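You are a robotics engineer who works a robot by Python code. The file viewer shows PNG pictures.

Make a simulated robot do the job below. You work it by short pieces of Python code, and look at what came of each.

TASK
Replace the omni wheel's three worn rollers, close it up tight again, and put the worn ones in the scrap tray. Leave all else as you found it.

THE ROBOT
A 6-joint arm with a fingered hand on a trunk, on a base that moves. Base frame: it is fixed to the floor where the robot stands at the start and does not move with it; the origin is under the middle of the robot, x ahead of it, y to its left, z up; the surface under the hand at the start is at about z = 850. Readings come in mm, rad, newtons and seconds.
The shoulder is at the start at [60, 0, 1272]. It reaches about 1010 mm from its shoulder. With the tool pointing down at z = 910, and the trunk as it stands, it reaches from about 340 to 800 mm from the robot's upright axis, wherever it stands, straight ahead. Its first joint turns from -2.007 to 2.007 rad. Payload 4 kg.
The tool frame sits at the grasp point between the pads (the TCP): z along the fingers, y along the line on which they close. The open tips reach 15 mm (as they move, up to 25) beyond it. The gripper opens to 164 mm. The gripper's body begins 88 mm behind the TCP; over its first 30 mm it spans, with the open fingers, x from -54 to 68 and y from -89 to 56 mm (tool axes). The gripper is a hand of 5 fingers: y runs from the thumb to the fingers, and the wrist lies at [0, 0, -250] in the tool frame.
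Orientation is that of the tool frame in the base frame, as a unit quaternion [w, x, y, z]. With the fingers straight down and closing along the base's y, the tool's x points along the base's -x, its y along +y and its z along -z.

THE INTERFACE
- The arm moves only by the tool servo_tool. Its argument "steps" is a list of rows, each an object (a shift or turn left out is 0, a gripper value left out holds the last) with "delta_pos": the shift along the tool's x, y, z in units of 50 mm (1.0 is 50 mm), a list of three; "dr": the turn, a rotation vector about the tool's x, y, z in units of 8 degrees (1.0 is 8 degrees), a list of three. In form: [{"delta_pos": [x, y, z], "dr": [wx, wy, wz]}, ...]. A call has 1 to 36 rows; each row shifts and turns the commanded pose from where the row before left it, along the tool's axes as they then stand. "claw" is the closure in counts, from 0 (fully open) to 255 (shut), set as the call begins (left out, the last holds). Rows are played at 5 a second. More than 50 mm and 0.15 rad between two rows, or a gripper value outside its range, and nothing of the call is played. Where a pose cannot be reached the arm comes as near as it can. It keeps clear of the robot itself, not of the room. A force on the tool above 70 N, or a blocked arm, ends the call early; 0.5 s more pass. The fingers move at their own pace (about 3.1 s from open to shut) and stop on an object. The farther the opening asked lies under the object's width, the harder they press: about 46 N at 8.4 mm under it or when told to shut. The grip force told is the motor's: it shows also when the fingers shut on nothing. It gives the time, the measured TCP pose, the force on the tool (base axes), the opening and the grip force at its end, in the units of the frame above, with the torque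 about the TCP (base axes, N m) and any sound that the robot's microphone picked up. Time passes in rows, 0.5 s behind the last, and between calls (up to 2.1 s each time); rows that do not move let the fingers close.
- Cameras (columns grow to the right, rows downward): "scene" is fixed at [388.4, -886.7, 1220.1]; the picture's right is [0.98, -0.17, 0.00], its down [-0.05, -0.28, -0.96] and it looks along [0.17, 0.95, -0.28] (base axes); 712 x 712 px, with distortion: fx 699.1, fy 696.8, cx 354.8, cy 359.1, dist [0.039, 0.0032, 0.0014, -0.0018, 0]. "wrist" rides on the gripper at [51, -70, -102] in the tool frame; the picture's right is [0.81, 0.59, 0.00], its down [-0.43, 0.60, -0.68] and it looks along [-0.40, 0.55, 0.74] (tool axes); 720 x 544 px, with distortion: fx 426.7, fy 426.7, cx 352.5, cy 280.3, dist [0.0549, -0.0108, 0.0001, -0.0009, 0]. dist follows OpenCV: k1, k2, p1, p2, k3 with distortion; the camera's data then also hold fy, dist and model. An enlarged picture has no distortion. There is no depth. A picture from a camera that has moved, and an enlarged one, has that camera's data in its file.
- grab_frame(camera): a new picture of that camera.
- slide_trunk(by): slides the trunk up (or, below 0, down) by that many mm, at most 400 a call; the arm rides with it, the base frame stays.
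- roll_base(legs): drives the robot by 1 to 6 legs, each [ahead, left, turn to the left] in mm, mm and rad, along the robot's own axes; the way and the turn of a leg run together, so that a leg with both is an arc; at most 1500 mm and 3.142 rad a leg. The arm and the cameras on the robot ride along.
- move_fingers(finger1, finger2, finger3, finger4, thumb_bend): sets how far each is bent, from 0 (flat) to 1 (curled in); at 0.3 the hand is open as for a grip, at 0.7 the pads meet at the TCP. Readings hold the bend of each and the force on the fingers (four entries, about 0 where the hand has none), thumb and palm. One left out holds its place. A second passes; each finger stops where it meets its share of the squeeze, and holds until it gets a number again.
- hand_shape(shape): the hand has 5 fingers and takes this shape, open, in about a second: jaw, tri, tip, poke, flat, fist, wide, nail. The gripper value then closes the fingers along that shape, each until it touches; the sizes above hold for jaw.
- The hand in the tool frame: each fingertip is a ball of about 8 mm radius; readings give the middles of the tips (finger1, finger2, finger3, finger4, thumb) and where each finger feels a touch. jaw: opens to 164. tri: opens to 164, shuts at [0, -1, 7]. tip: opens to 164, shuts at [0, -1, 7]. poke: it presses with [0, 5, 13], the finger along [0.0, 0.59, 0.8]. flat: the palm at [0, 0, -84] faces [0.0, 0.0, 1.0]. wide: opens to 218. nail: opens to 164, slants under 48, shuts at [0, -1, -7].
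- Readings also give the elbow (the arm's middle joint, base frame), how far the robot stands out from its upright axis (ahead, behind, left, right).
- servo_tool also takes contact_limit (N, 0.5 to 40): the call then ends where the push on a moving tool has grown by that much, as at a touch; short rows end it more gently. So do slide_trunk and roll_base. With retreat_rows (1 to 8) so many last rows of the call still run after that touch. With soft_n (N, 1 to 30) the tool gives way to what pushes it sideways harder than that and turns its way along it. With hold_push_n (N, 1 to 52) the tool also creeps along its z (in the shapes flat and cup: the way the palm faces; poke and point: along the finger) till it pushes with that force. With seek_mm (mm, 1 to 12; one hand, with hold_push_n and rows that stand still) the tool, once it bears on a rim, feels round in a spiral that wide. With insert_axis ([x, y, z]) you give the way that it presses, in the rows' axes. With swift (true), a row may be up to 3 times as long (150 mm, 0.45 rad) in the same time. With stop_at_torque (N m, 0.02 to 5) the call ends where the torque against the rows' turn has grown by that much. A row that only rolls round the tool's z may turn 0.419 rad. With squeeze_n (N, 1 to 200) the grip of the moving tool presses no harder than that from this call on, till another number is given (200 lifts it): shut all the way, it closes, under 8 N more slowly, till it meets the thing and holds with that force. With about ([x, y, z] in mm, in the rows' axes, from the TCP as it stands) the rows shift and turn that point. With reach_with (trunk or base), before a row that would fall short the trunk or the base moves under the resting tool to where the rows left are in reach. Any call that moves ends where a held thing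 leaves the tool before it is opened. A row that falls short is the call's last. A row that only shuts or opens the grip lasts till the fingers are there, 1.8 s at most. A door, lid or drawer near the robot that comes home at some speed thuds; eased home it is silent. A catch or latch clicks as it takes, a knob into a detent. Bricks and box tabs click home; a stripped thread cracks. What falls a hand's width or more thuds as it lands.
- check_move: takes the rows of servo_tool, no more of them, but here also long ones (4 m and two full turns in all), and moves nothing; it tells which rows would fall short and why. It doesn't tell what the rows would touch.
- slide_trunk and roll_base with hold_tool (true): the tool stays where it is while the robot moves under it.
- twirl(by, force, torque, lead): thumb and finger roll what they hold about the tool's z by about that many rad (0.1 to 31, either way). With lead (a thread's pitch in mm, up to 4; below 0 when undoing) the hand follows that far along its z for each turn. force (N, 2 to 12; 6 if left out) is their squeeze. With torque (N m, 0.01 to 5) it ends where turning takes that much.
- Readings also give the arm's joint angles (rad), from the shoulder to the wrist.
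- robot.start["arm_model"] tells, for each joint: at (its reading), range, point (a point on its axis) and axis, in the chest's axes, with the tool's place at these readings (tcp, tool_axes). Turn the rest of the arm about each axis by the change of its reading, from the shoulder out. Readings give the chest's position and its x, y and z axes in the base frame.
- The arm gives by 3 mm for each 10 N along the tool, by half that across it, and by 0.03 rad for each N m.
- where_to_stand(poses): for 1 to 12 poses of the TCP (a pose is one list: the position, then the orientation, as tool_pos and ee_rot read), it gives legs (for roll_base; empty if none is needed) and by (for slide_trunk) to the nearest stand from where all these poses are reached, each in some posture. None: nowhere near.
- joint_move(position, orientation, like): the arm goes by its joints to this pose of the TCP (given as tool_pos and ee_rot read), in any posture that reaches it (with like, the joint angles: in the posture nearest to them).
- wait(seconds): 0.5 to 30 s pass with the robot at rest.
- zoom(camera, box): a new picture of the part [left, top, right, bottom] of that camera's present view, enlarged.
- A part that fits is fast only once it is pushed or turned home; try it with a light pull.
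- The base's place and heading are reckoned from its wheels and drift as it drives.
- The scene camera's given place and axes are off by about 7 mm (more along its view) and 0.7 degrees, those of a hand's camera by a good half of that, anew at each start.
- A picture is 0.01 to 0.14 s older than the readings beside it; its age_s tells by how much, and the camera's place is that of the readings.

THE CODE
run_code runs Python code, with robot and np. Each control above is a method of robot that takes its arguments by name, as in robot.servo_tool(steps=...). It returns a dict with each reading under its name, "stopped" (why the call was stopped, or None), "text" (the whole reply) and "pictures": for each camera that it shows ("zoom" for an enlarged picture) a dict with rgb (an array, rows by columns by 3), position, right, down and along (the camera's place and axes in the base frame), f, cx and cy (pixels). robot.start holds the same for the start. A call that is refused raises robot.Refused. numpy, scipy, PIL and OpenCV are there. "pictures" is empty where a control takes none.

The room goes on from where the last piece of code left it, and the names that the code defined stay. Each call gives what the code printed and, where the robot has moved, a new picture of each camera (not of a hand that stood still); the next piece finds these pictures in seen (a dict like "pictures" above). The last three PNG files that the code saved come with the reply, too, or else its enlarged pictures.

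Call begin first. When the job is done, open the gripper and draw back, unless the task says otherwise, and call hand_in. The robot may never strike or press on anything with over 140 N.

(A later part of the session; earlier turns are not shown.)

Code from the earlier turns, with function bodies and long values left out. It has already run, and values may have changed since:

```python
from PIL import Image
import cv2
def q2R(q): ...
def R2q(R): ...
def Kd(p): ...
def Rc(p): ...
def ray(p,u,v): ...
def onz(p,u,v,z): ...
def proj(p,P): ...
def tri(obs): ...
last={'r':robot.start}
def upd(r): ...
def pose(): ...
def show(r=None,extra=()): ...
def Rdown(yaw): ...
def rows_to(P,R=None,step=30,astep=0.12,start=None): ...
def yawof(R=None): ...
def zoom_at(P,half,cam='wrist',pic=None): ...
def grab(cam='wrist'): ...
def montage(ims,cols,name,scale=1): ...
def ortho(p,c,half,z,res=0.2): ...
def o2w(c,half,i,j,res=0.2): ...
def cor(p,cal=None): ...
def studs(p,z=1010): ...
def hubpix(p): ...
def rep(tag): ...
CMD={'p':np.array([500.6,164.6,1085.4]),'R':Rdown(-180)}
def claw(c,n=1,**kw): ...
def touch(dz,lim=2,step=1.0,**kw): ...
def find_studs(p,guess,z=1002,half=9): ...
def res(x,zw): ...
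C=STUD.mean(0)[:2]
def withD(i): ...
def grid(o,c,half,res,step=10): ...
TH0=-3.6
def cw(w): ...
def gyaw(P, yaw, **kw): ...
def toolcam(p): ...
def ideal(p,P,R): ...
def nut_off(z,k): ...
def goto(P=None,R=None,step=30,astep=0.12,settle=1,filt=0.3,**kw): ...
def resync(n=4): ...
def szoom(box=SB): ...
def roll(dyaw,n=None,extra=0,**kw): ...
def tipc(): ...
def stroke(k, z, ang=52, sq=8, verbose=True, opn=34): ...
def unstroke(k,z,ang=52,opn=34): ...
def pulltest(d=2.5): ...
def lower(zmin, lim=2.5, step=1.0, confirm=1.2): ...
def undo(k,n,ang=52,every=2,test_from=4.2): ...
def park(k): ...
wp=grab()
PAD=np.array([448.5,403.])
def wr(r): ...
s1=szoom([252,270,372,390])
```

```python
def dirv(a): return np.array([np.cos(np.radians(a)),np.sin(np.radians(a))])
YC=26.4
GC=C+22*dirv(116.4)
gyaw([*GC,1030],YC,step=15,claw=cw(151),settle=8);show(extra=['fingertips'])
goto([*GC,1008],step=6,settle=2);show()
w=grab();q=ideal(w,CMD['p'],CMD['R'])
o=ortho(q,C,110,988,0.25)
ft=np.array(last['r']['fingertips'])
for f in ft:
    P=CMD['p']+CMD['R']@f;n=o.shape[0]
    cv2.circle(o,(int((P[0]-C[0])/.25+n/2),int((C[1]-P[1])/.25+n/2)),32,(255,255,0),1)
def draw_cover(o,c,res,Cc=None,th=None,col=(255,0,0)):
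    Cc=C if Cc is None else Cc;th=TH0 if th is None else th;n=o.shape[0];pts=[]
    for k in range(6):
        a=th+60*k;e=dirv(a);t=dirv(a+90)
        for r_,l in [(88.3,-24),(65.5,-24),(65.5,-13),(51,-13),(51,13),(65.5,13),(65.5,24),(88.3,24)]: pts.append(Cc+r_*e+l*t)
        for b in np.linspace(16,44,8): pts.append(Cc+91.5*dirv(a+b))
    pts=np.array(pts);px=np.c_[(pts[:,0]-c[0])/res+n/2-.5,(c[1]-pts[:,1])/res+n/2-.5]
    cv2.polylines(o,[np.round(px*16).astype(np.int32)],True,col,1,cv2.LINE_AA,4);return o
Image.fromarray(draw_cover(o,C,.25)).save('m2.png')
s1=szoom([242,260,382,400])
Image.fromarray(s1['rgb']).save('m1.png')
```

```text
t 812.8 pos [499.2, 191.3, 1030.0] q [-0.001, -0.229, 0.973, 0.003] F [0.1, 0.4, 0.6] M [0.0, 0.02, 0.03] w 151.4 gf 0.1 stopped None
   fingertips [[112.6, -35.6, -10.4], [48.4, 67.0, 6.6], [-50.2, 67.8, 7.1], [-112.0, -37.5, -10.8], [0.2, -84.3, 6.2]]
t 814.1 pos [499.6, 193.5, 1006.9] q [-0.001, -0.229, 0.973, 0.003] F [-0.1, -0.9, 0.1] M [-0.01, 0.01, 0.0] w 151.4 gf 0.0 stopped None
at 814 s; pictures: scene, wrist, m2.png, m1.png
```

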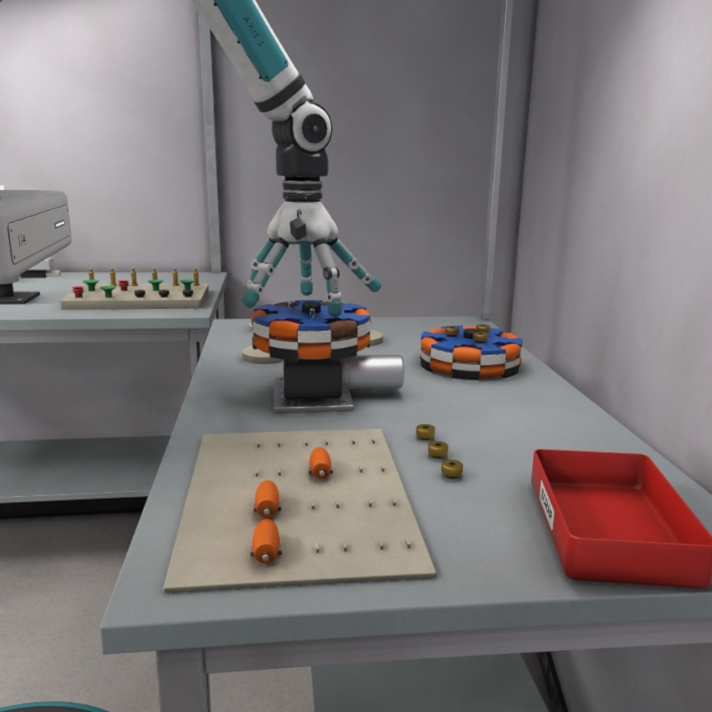

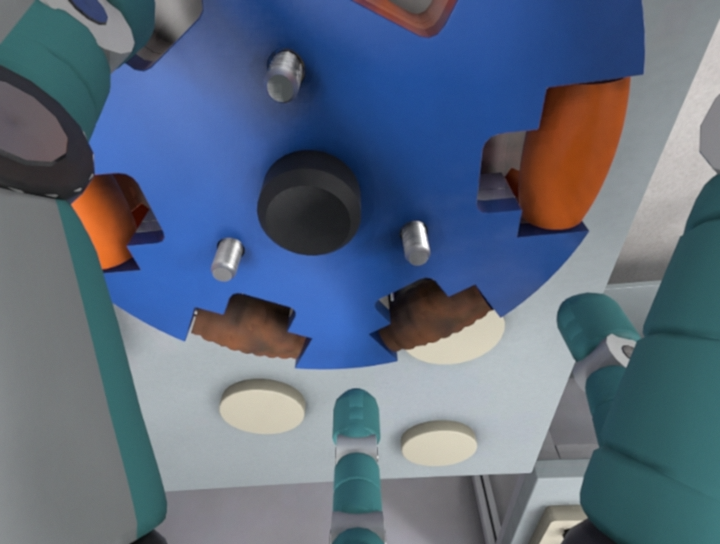

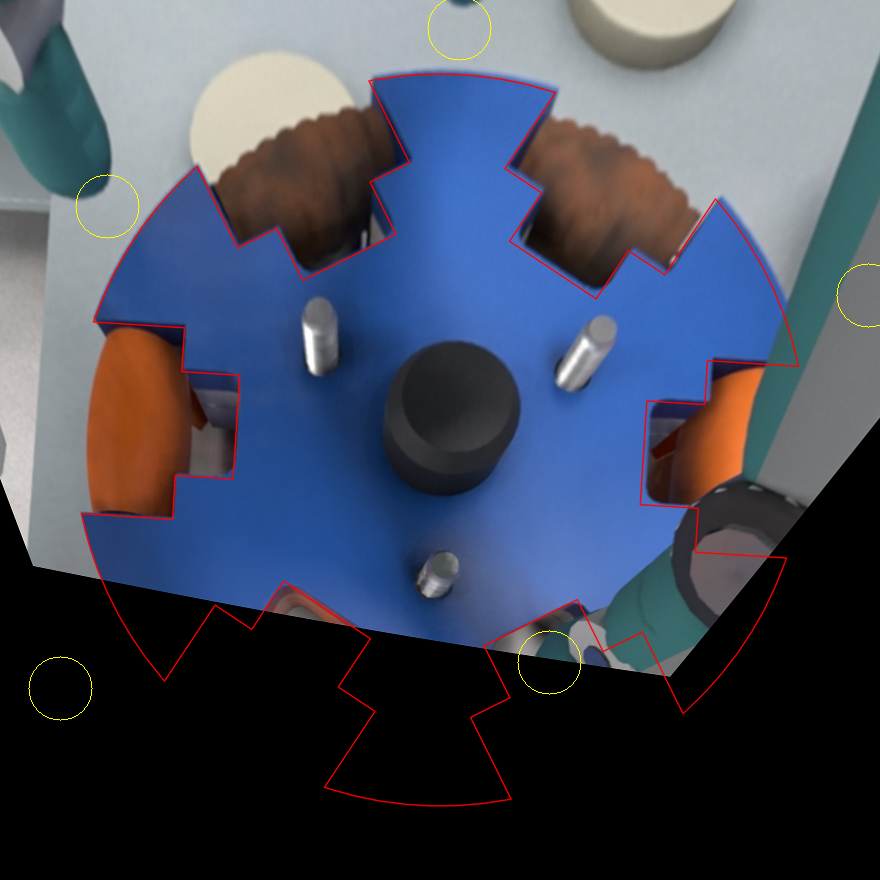

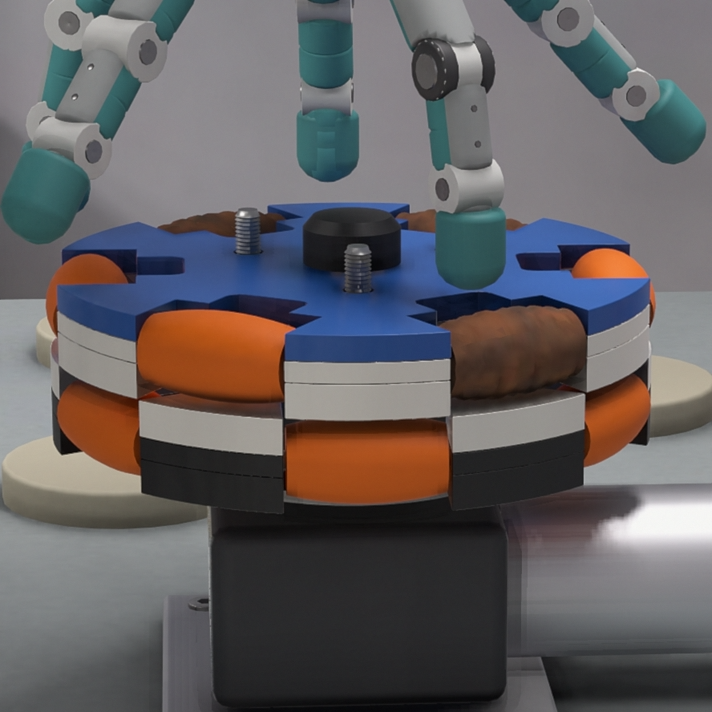

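```python
r=goto([*GC,992.3],step=1.5,settle=2,contact_limit=3,filt=0);show(extra=['fingertips','finger forces','touch']);print(CMD['p'])
s1=szoom([242,260,382,400])
Image.fromarray(s1['rgb']).save('m1.png')
```

```text
t 816.9 pos [500.7, 192.7, 991.6] q [-0.001, -0.229, 0.973, 0.003] F [0.1, 0.9, 0.9] M [-0.03, 0.0, -0.01] w 151.4 gf 0.0 stopped None
   fingertips [[112.6, -35.6, -10.4], [48.4, 67.0, 6.6], [-50.2, 67.8, 7.1], [-112.0, -37.5, -10.8], [0.6, -82.4, 7.2]]
   finger forces [0.1, 0.0, 0.0, 0.0, 0.9, 0.0]
   touch [None, None, None, None, [2.8, -90.3, 10.3]]
[499.947 192.852 992.3  ]
at 817 s; pictures: scene, wrist, m1.png
```

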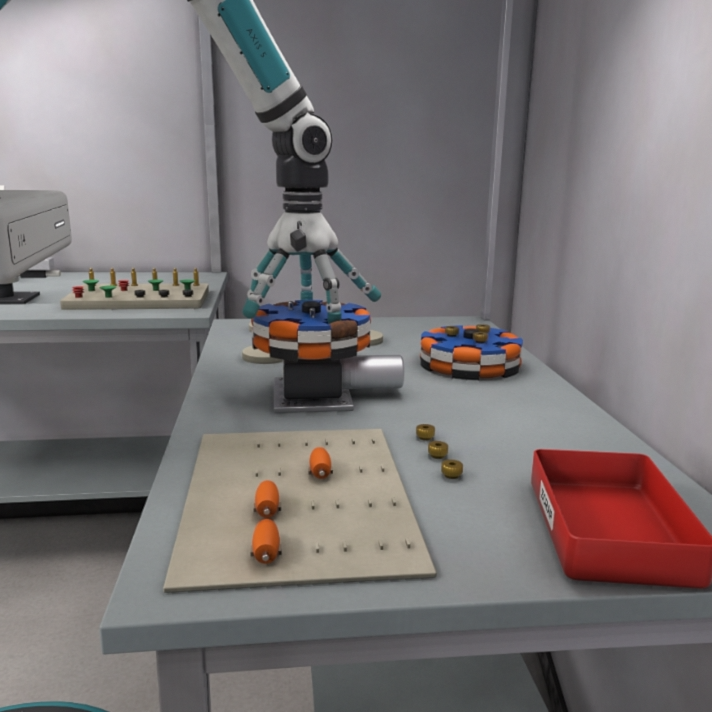

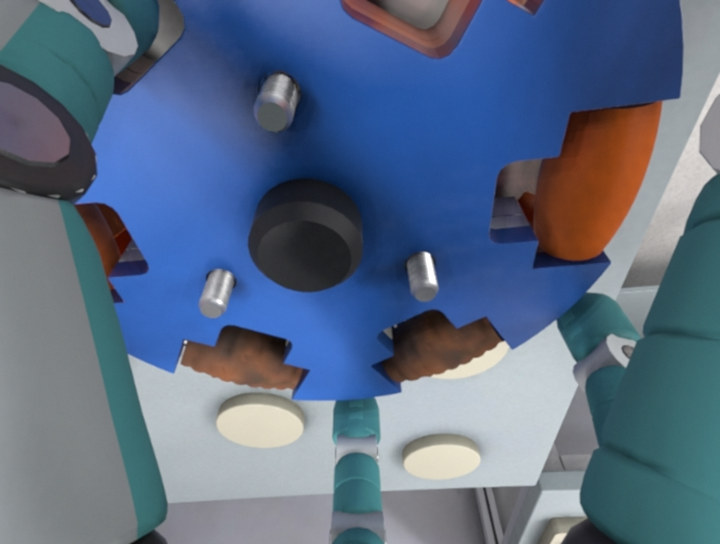

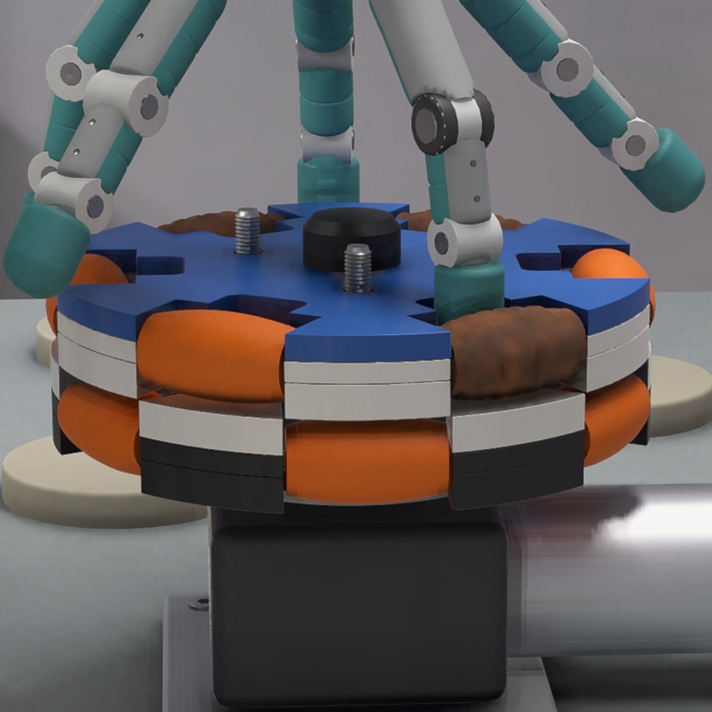

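```python
r=claw(255,8,squeeze_n=14);show(extra=['fingertips','finger forces','touch','bend','mean force'])
wC0=grab();GRIPC0=np.array(r['tool_pos'])
s0=szoom([242,260,382,400])
r=goto([*GC,996],step=1,settle=3,filt=0);show(extra=['fingertips','finger forces','touch','mean force'])
s1=szoom([242,260,382,400])
montage([s0['rgb'][:560],s1['rgb'][:560]],2,'m1.png')
```

```text
t 819.1 pos [498.8, 192.1, 990.9] q [0.0, -0.229, 0.973, 0.0] F [1.0, -0.2, 0.1] M [0.01, -0.03, -0.04] w 144.1 gf 14.6 stopped None
   fingertips [[97.0, -30.9, 2.4], [46.0, 62.9, 6.5], [-45.6, 63.6, 6.7], [-97.9, -32.3, 0.8], [0.1, -78.4, 6.6]]
   finger forces [1.1, 6.5, 7.7, 1.7, 11.6, 0.0]
   touch [[90.0, -30.0, 3.1], [43.8, 58.9, 6.6], [-43.7, 58.4, 6.8], [-91.1, -30.8, 4.1], [-1.1, -74.3, 7.0]]
   bend [0.19, 0.36, 0.35, 0.19, 0.35]
   mean force [-0.25, 0.19, 0.14]
t 820.6 pos [499.0, 191.5, 994.1] q [-0.001, -0.229, 0.973, 0.003] F [-2.1, -0.3, -8.6] M [0.06, 0.08, -0.01] w 145.1 gf 13.8 stopped None
   fingertips [[97.0, -30.9, 2.4], [45.0, 63.7, 6.6], [-45.6, 63.6, 6.7], [-97.9, -32.3, 0.8], [0.1, -78.4, 6.6]]
   finger forces [0.8, 7.5, 8.5, 1.5, 11.7, 0.0]
   touch [[90.2, -29.8, 3.8], [43.0, 58.0, 7.1], [-43.5, 59.3, 7.1], [-92.4, -31.3, 3.6], [-1.4, -73.3, 7.1]]
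   mean force [-2.16, 0.53, -8.05]
at 821 s; pictures: scene, wrist, m1.png
```

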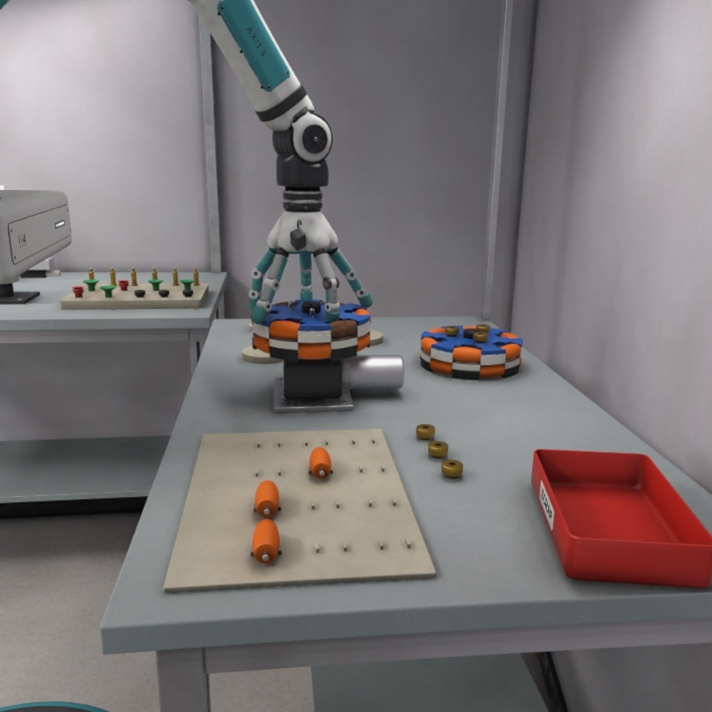

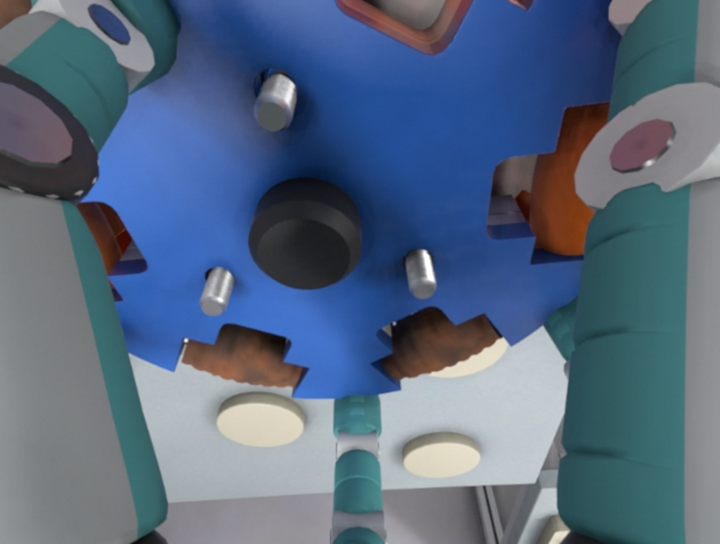

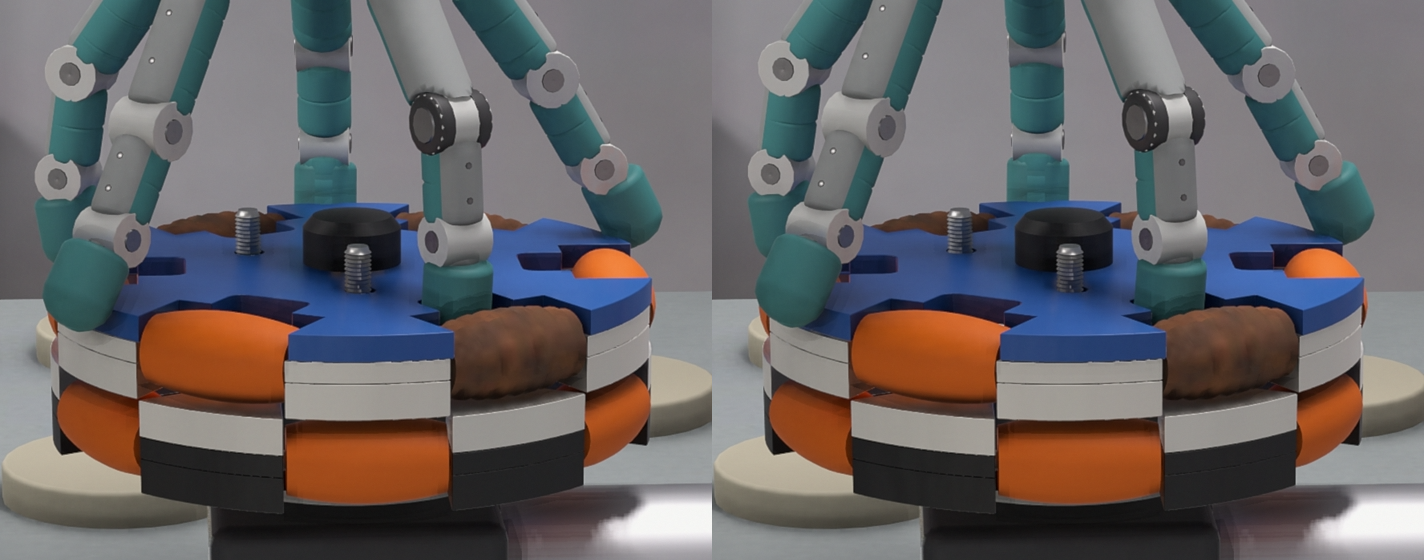

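```python
r=goto([*GC,998.5],step=1,settle=3,filt=0);show(extra=['fingertips','finger forces','touch','mean force'])
s2=szoom([242,260,382,400])
montage([s0['rgb'][150:560],s2['rgb'][150:560]],1,'m1.png',1.6)
```

```text
t 821.9 pos [498.5, 192.2, 998.9] q [0.0, -0.229, 0.974, 0.002] F [-0.9, 1.5, -1.9] M [0.06, 0.02, -0.08] w 145.9 gf 13.8 stopped None
   fingertips [[97.0, -30.9, 2.4], [45.0, 63.7, 6.6], [-46.6, 64.0, 7.3], [-97.9, -32.3, 0.8], [0.1, -78.4, 6.6]]
   finger forces [1.1, 7.0, 9.0, 2.6, 11.7, 0.0]
   touch [[89.9, -28.8, 4.0], [43.2, 58.0, 7.3], [-42.8, 58.3, 7.1], [-92.9, -31.0, 3.9], [-1.0, -74.4, 6.9]]
   mean force [-2.29, 0.96, -1.91]
at 822 s; pictures: scene, wrist, m1.png
```

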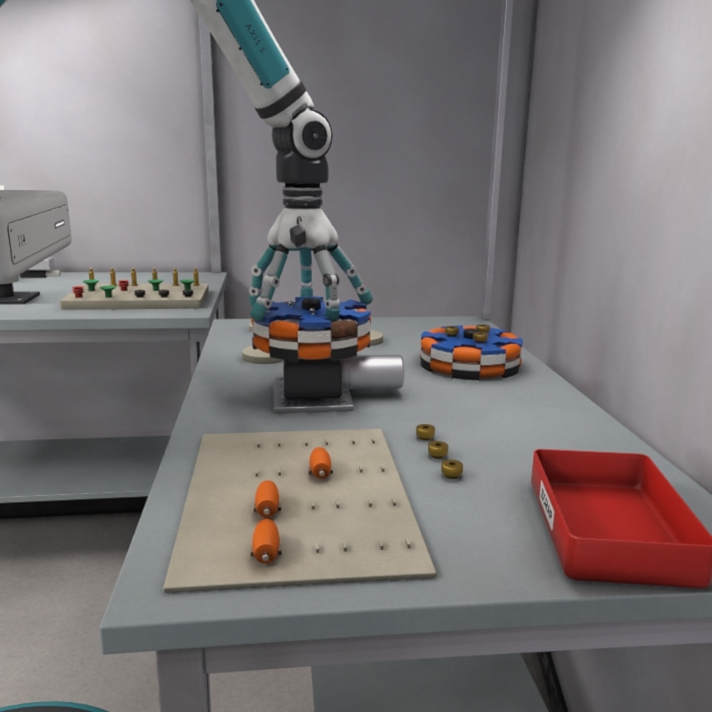

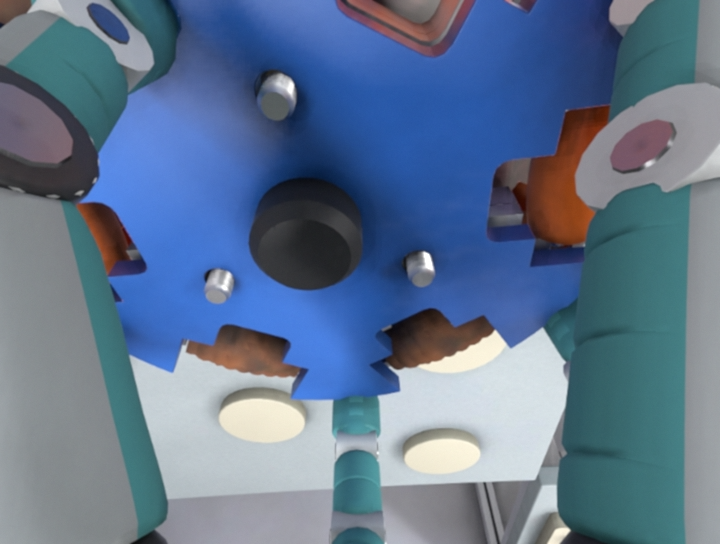

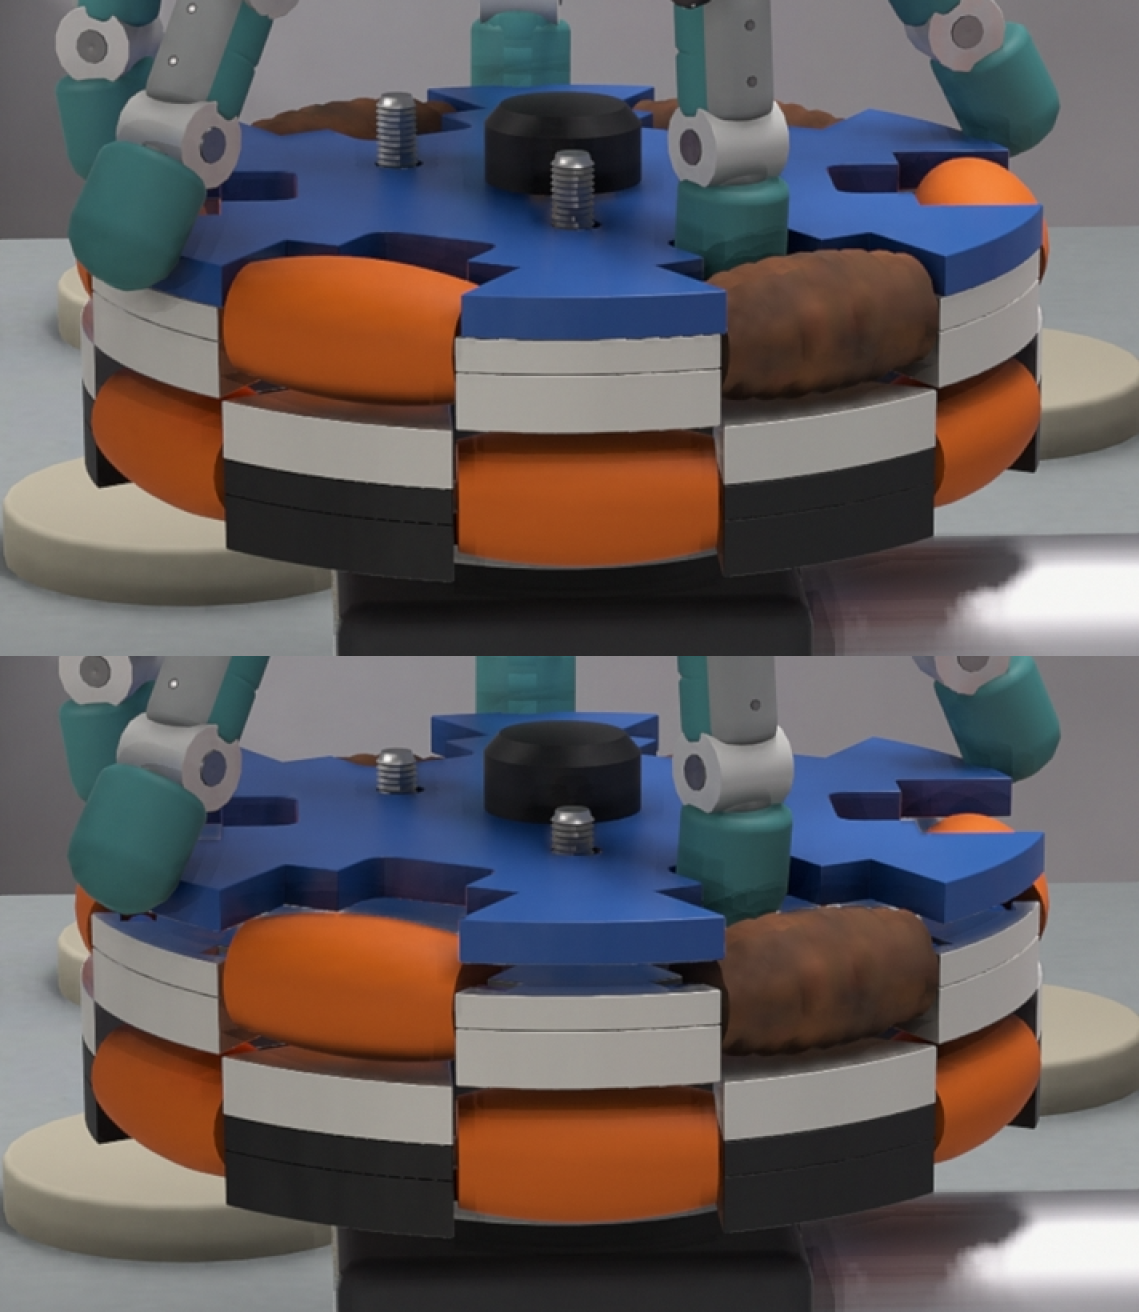

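```python
r=goto([*GC,1020],step=1.5,settle=2,contact_limit=6,filt=0);show(extra=['finger forces','mean force'])
assert not r['stopped']
r=goto([*GC,1055],step=8,settle=2);show(extra=['finger forces','mean force'])
s2=szoom([242,240,382,380]);wC1=grab()
Image.fromarray(s2['rgb']).save('m1.png')
GP=PAD+22*dirv(116.4)
r=goto([*GP,1055],step=15,settle=2);show(extra=['finger forces','mean force'])
r=goto([*GP,900],step=15,settle=2);show(extra=['finger forces','mean force'])
```

```text
t 825.5 pos [499.2, 193.9, 1019.7] q [-0.001, -0.229, 0.973, 0.002] F [0.2, -0.5, -2.1] M [0.01, 0.02, 0.03] w 145.9 gf 13.8 stopped None
   finger forces [0.9, 6.7, 8.2, 2.5, 12.1, 0.0]
   mean force [0.34, -0.56, -1.61]
t 827.3 pos [500.1, 191.8, 1053.7] q [-0.001, -0.229, 0.973, 0.002] F [0.4, 0.6, -1.7] M [0.03, 0.03, 0.02] w 145.9 gf 13.7 stopped None
   finger forces [0.9, 6.7, 8.2, 2.6, 12.3, 0.0]
   mean force [-0.2, 0.05, -1.77]
t 831.1 pos [439.5, 422.4, 1053.5] q [-0.001, -0.228, 0.974, 0.001] F [0.1, 0.6, -1.4] M [0.02, 0.03, 0.02] w 145.3 gf 13.9 stopped None
   finger forces [0.9, 6.7, 8.4, 2.5, 12.7, 0.0]
   mean force [-0.15, 0.46, -1.46]
t 834.1 pos [437.2, 423.8, 900.0] q [-0.001, -0.228, 0.974, 0.002] F [0.1, -0.4, -2.4] M [0.03, -0.01, -0.01] w 145.3 gf 14.3 stopped None
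   finger forces [0.9, 6.2, 8.7, 2.4, 12.6, 0.0]
   mean force [0.04, 0.08, -1.59]
at 834 s; pictures: scene, wrist, m1.png
```

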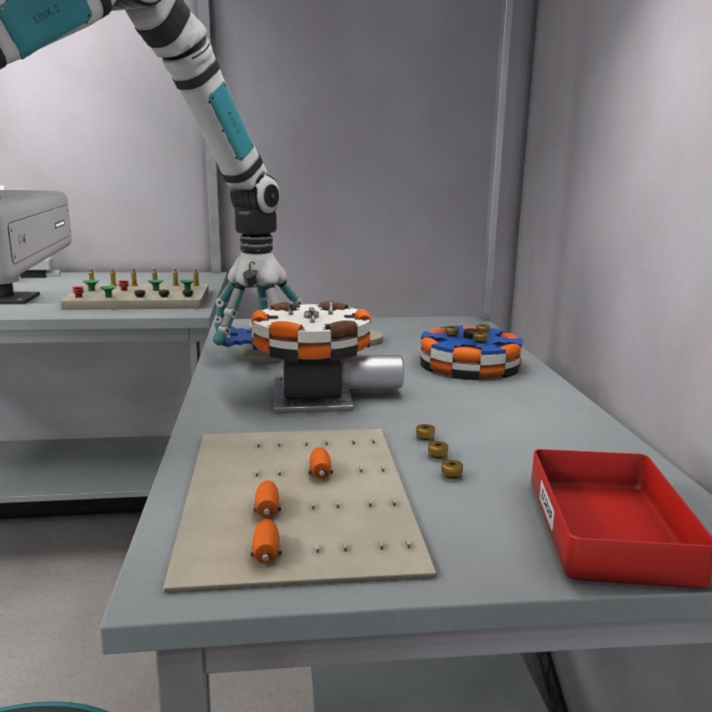

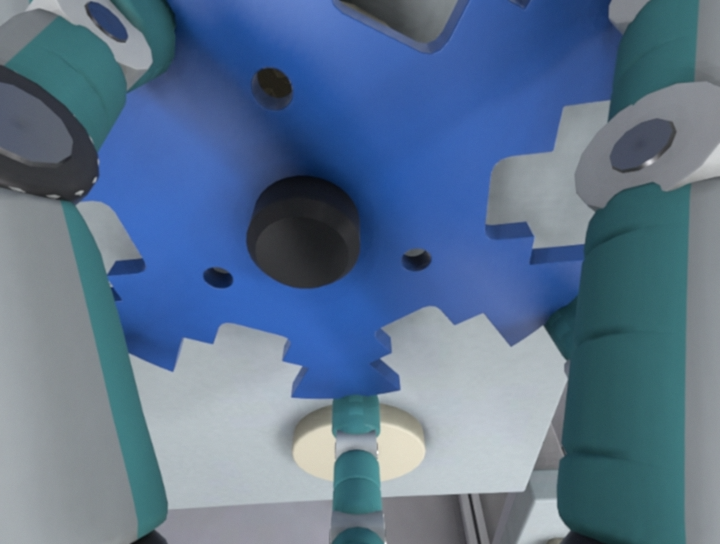

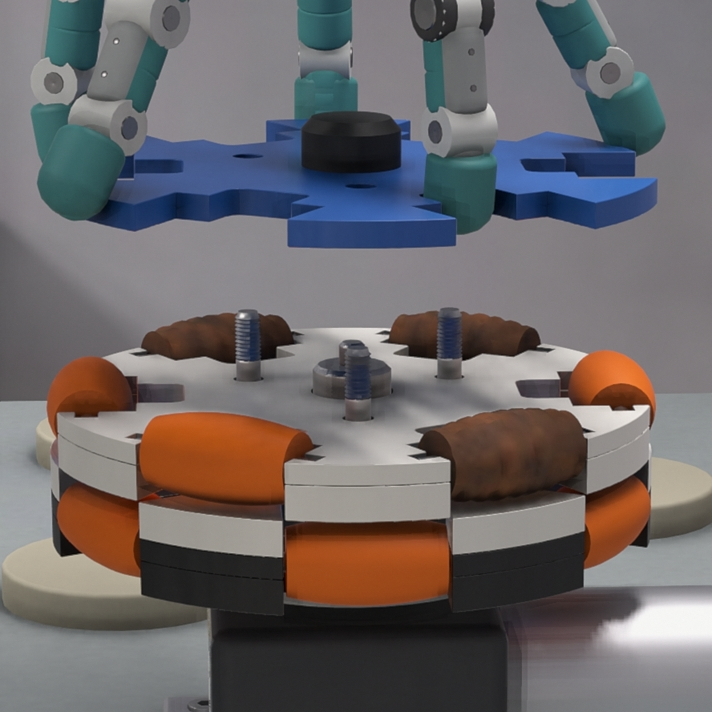

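```python
goto([*GP,882],step=6)
r=lower(868,lim=3,confirm=0.0);show(extra=['finger forces','touch']);COVERPARK=np.array(r['tool_pos'])
assert r['tool_pos'][2]>870
r=claw(cw(155),4);show(extra=['finger forces','fingertips'])
r=goto(CMD['p']+[0,0,20],step=2,contact_limit=3,filt=0);show()
r=goto([*GP,960],step=15,settle=2)
wcp=grab()
r=goto([*GP,1070],step=25,claw=0)
Image.fromarray(wcp['rgb']).save('m1.png')
gyaw([*(C+Rdown(0)[:2,:2]@[22,-30]),1090],0,step=25,settle=3)
wo0=grab();zo0=zoom_at([*C,980],190,pic=wo0)
Image.fromarray(zo0['rgb']).save('m2.png')
```

```text
STOPPED stopped in row 9: the force on the tool changed by as much as was asked; the commanded pose now lies on the row's line, as far along as the tool got
t 839.6 pos [437.9, 423.5, 875.7] q [0.001, -0.229, 0.973, 0.001] F [0.6, 0.2, 1.4] M [0.04, -0.05, -0.04] w 145.0 gf 14.1 stopped None
   finger forces [0.7, 5.4, 9.0, 3.0, 12.5, 0.0]
   touch [[89.1, -29.4, 4.0], [43.4, 56.8, 7.4], [-43.9, 57.6, 7.0], [-92.6, -30.8, 3.6], [-0.7, -75.1, 6.6]]
t 841.7 pos [437.8, 423.0, 876.7] q [-0.001, -0.228, 0.974, 0.001] F [-0.2, 0.1, 0.2] M [0.01, -0.02, -0.01] w 155.1 gf 0.0 stopped None
   finger forces [0.0, 0.1, 0.0, 0.1, 0.1, 0.0]
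   fingertips [[107.9, -34.8, -6.6], [50.1, 69.2, 7.5], [-50.1, 69.5, 6.5], [-112.5, -36.4, -10.8], [-0.6, -84.2, 7.1]]
t 844.2 pos [440.6, 423.3, 894.6] q [-0.002, -0.229, 0.973, 0.0] F [0.1, 0.6, 0.2] M [-0.03, 0.02, -0.01] w 155.2 gf 0.1 stopped None
at 851 s; pictures: scene, wrist, m1.png, m2.png
```

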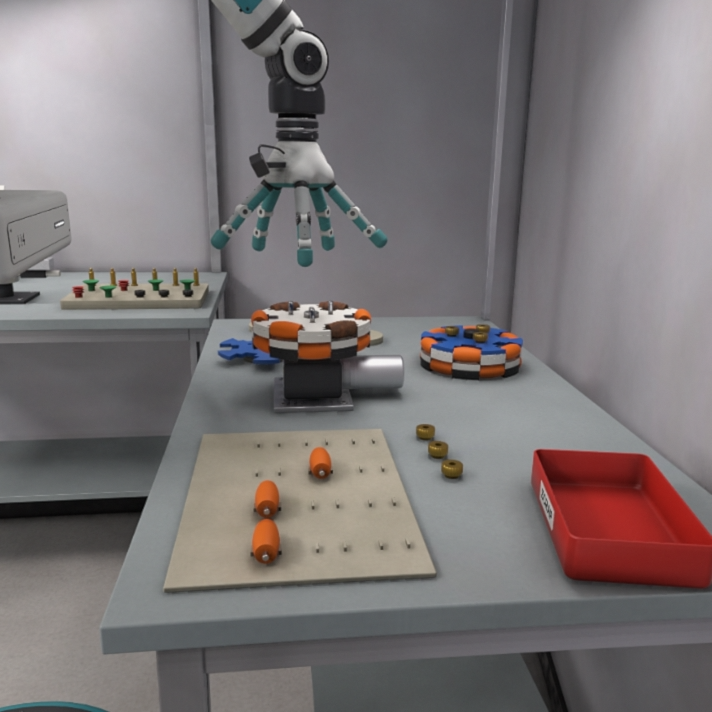

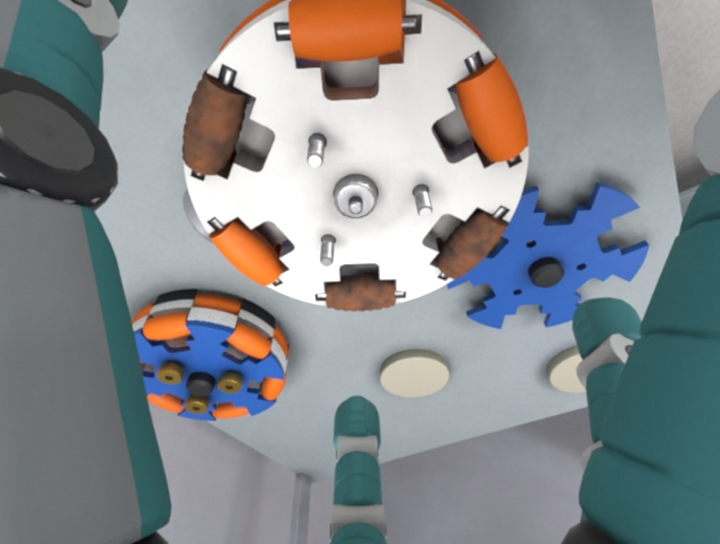

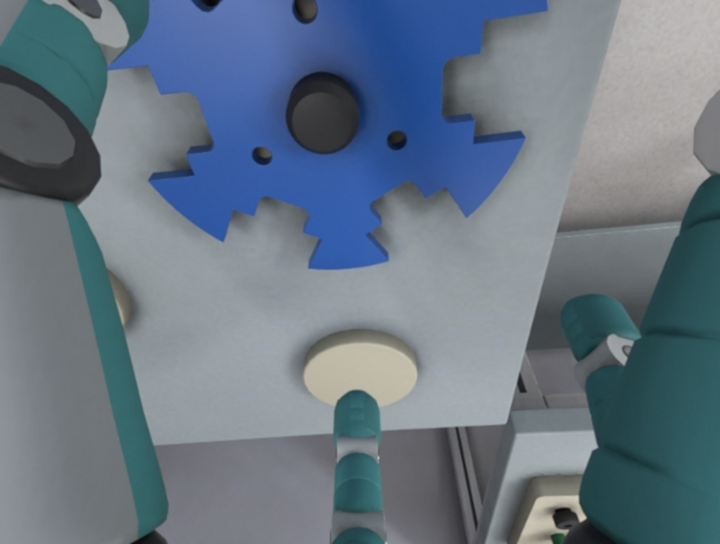

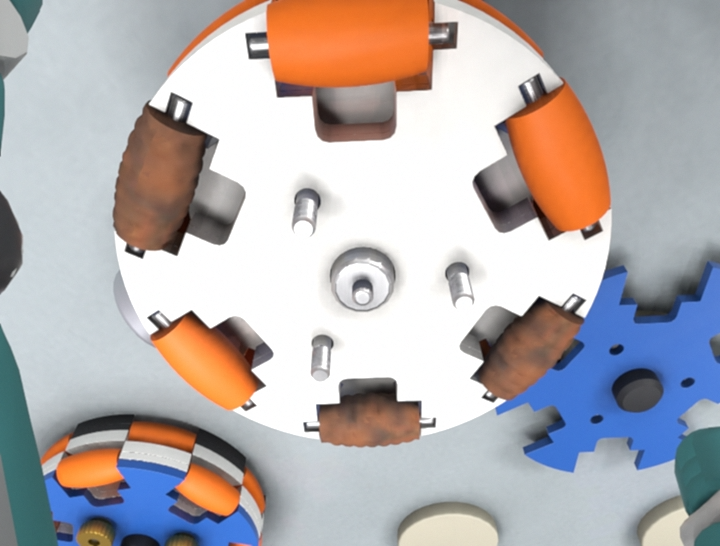

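```python
Image.fromarray(grid(ortho(cor(zo0),C,100,980,0.2),C,100,0.2)).save('m2.png')
gyaw([560,-150,1100],-103,step=30,settle=2)
ims=[]
for sh,wd in [('tip',28),('tri',28),('jaw',34)]:
    upd(robot.hand_shape(shape=sh))
    r=claw(cw(wd),12);print(sh,r['gripper_width'],r['bend'],r['fingertips'])
    s=zoom_at(np.array(r['tool_pos'])+[0,0,25],60,cam='scene');ims.append(s['rgb'])
montage(ims,3,'m1.png',0.75)
upd(robot.hand_shape(shape='tip'))
```

```text
tip 28.1 [0.0, 0.63, 0.64, 0.0, 0.63] [[113.4, -36.4, -10.9], [13.9, 18.5, 6.8], [-12.4, 16.8, 6.5], [-112.4, -36.3, -11.4], [0.4, -22.0, 6.3]]
tri 27.8 [0.04, 0.63, 0.64, 0.0, 0.63] [[110.6, -35.4, -8.8], [13.1, 18.3, 7.1], [-13.7, 17.6, 6.0], [-112.7, -37.3, -10.7], [0.8, -21.8, 7.7]]
jaw 33.7 [0.61, 0.62, 0.62, 0.62, 0.62] [[24.1, -7.8, 7.5], [15.1, 19.7, 6.1], [-14.7, 21.1, 6.2], [-23.8, -8.2, 6.7], [-0.3, -25.2, 7.0]]
at 874 s; pictures: scene, wrist, m2.png, m1.png
```

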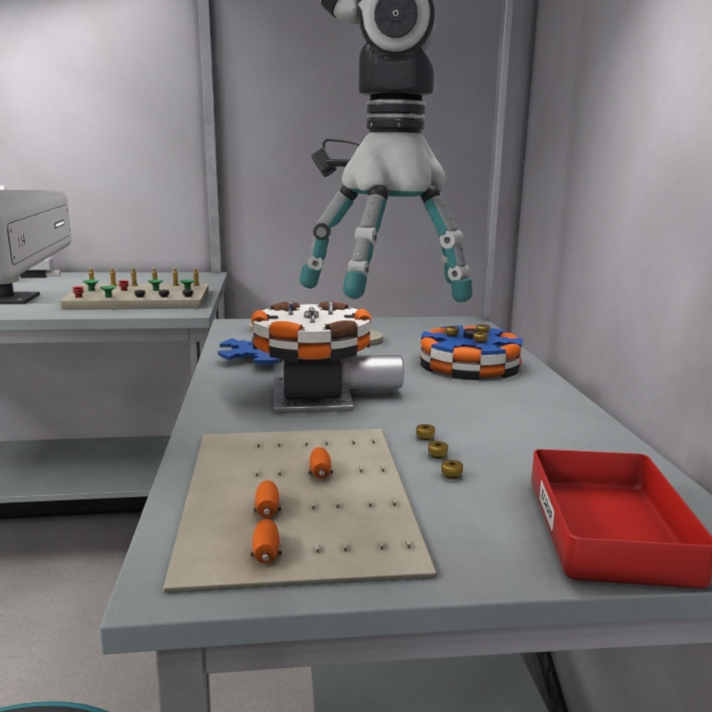

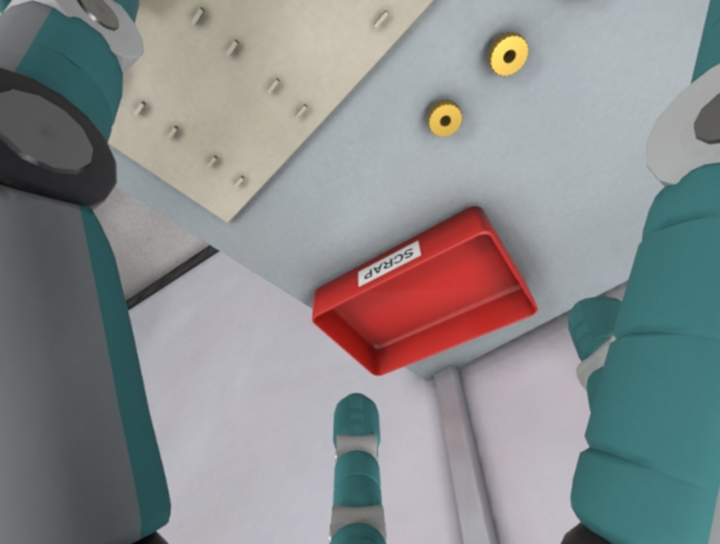

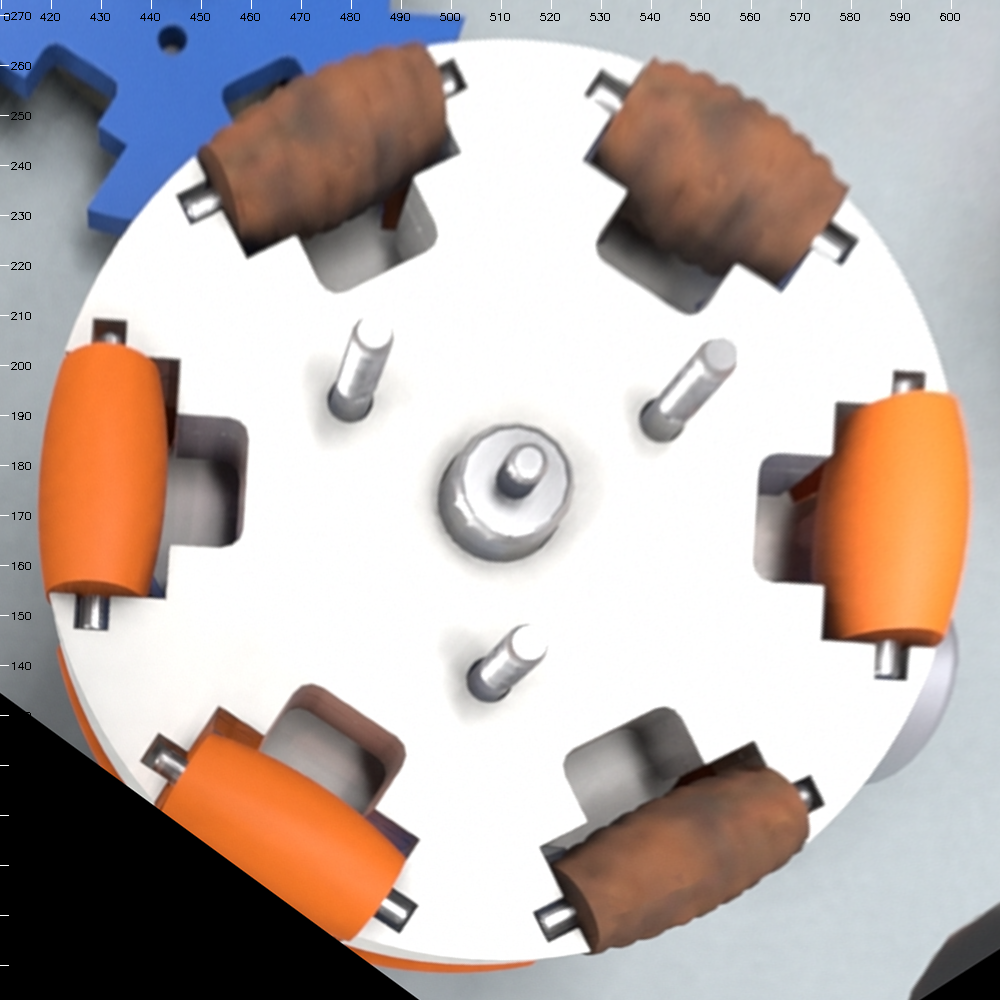

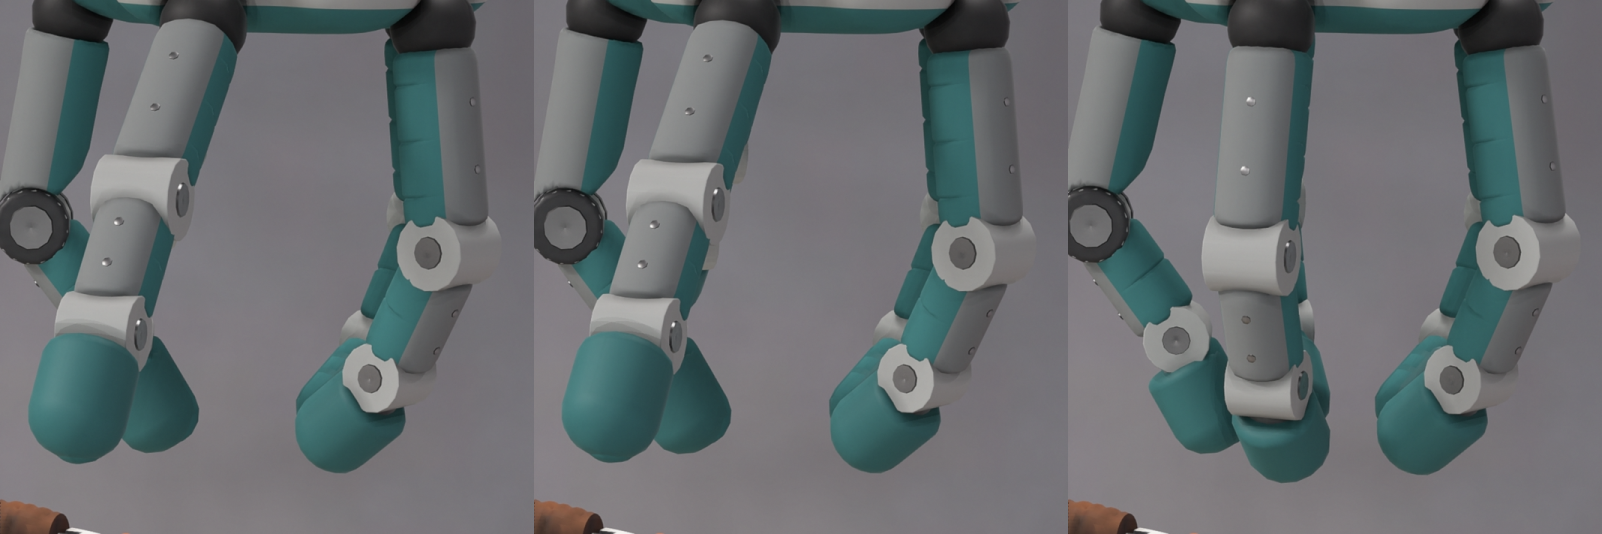

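```python
gyaw([680,-250,1080],-103,step=30,settle=3)
wt=grab()
Image.fromarray(grid(ortho(cor(wt),[740,-270],180,890,0.5),[740,-270],180,0.5,20)).save('m1.png')
gyaw([450,-230,1030],-40,step=30,settle=3)
wb=grab();zb=zoom_at([450,-200,866],200,pic=wb)
Image.fromarray(grid(ortho(cor(zb),[450,-200],130,866.5,0.25),[450,-200],130,0.25,20)).save('m2.png')
```

```text
at 878 s; pictures: scene, wrist, m1.png, m2.png
```

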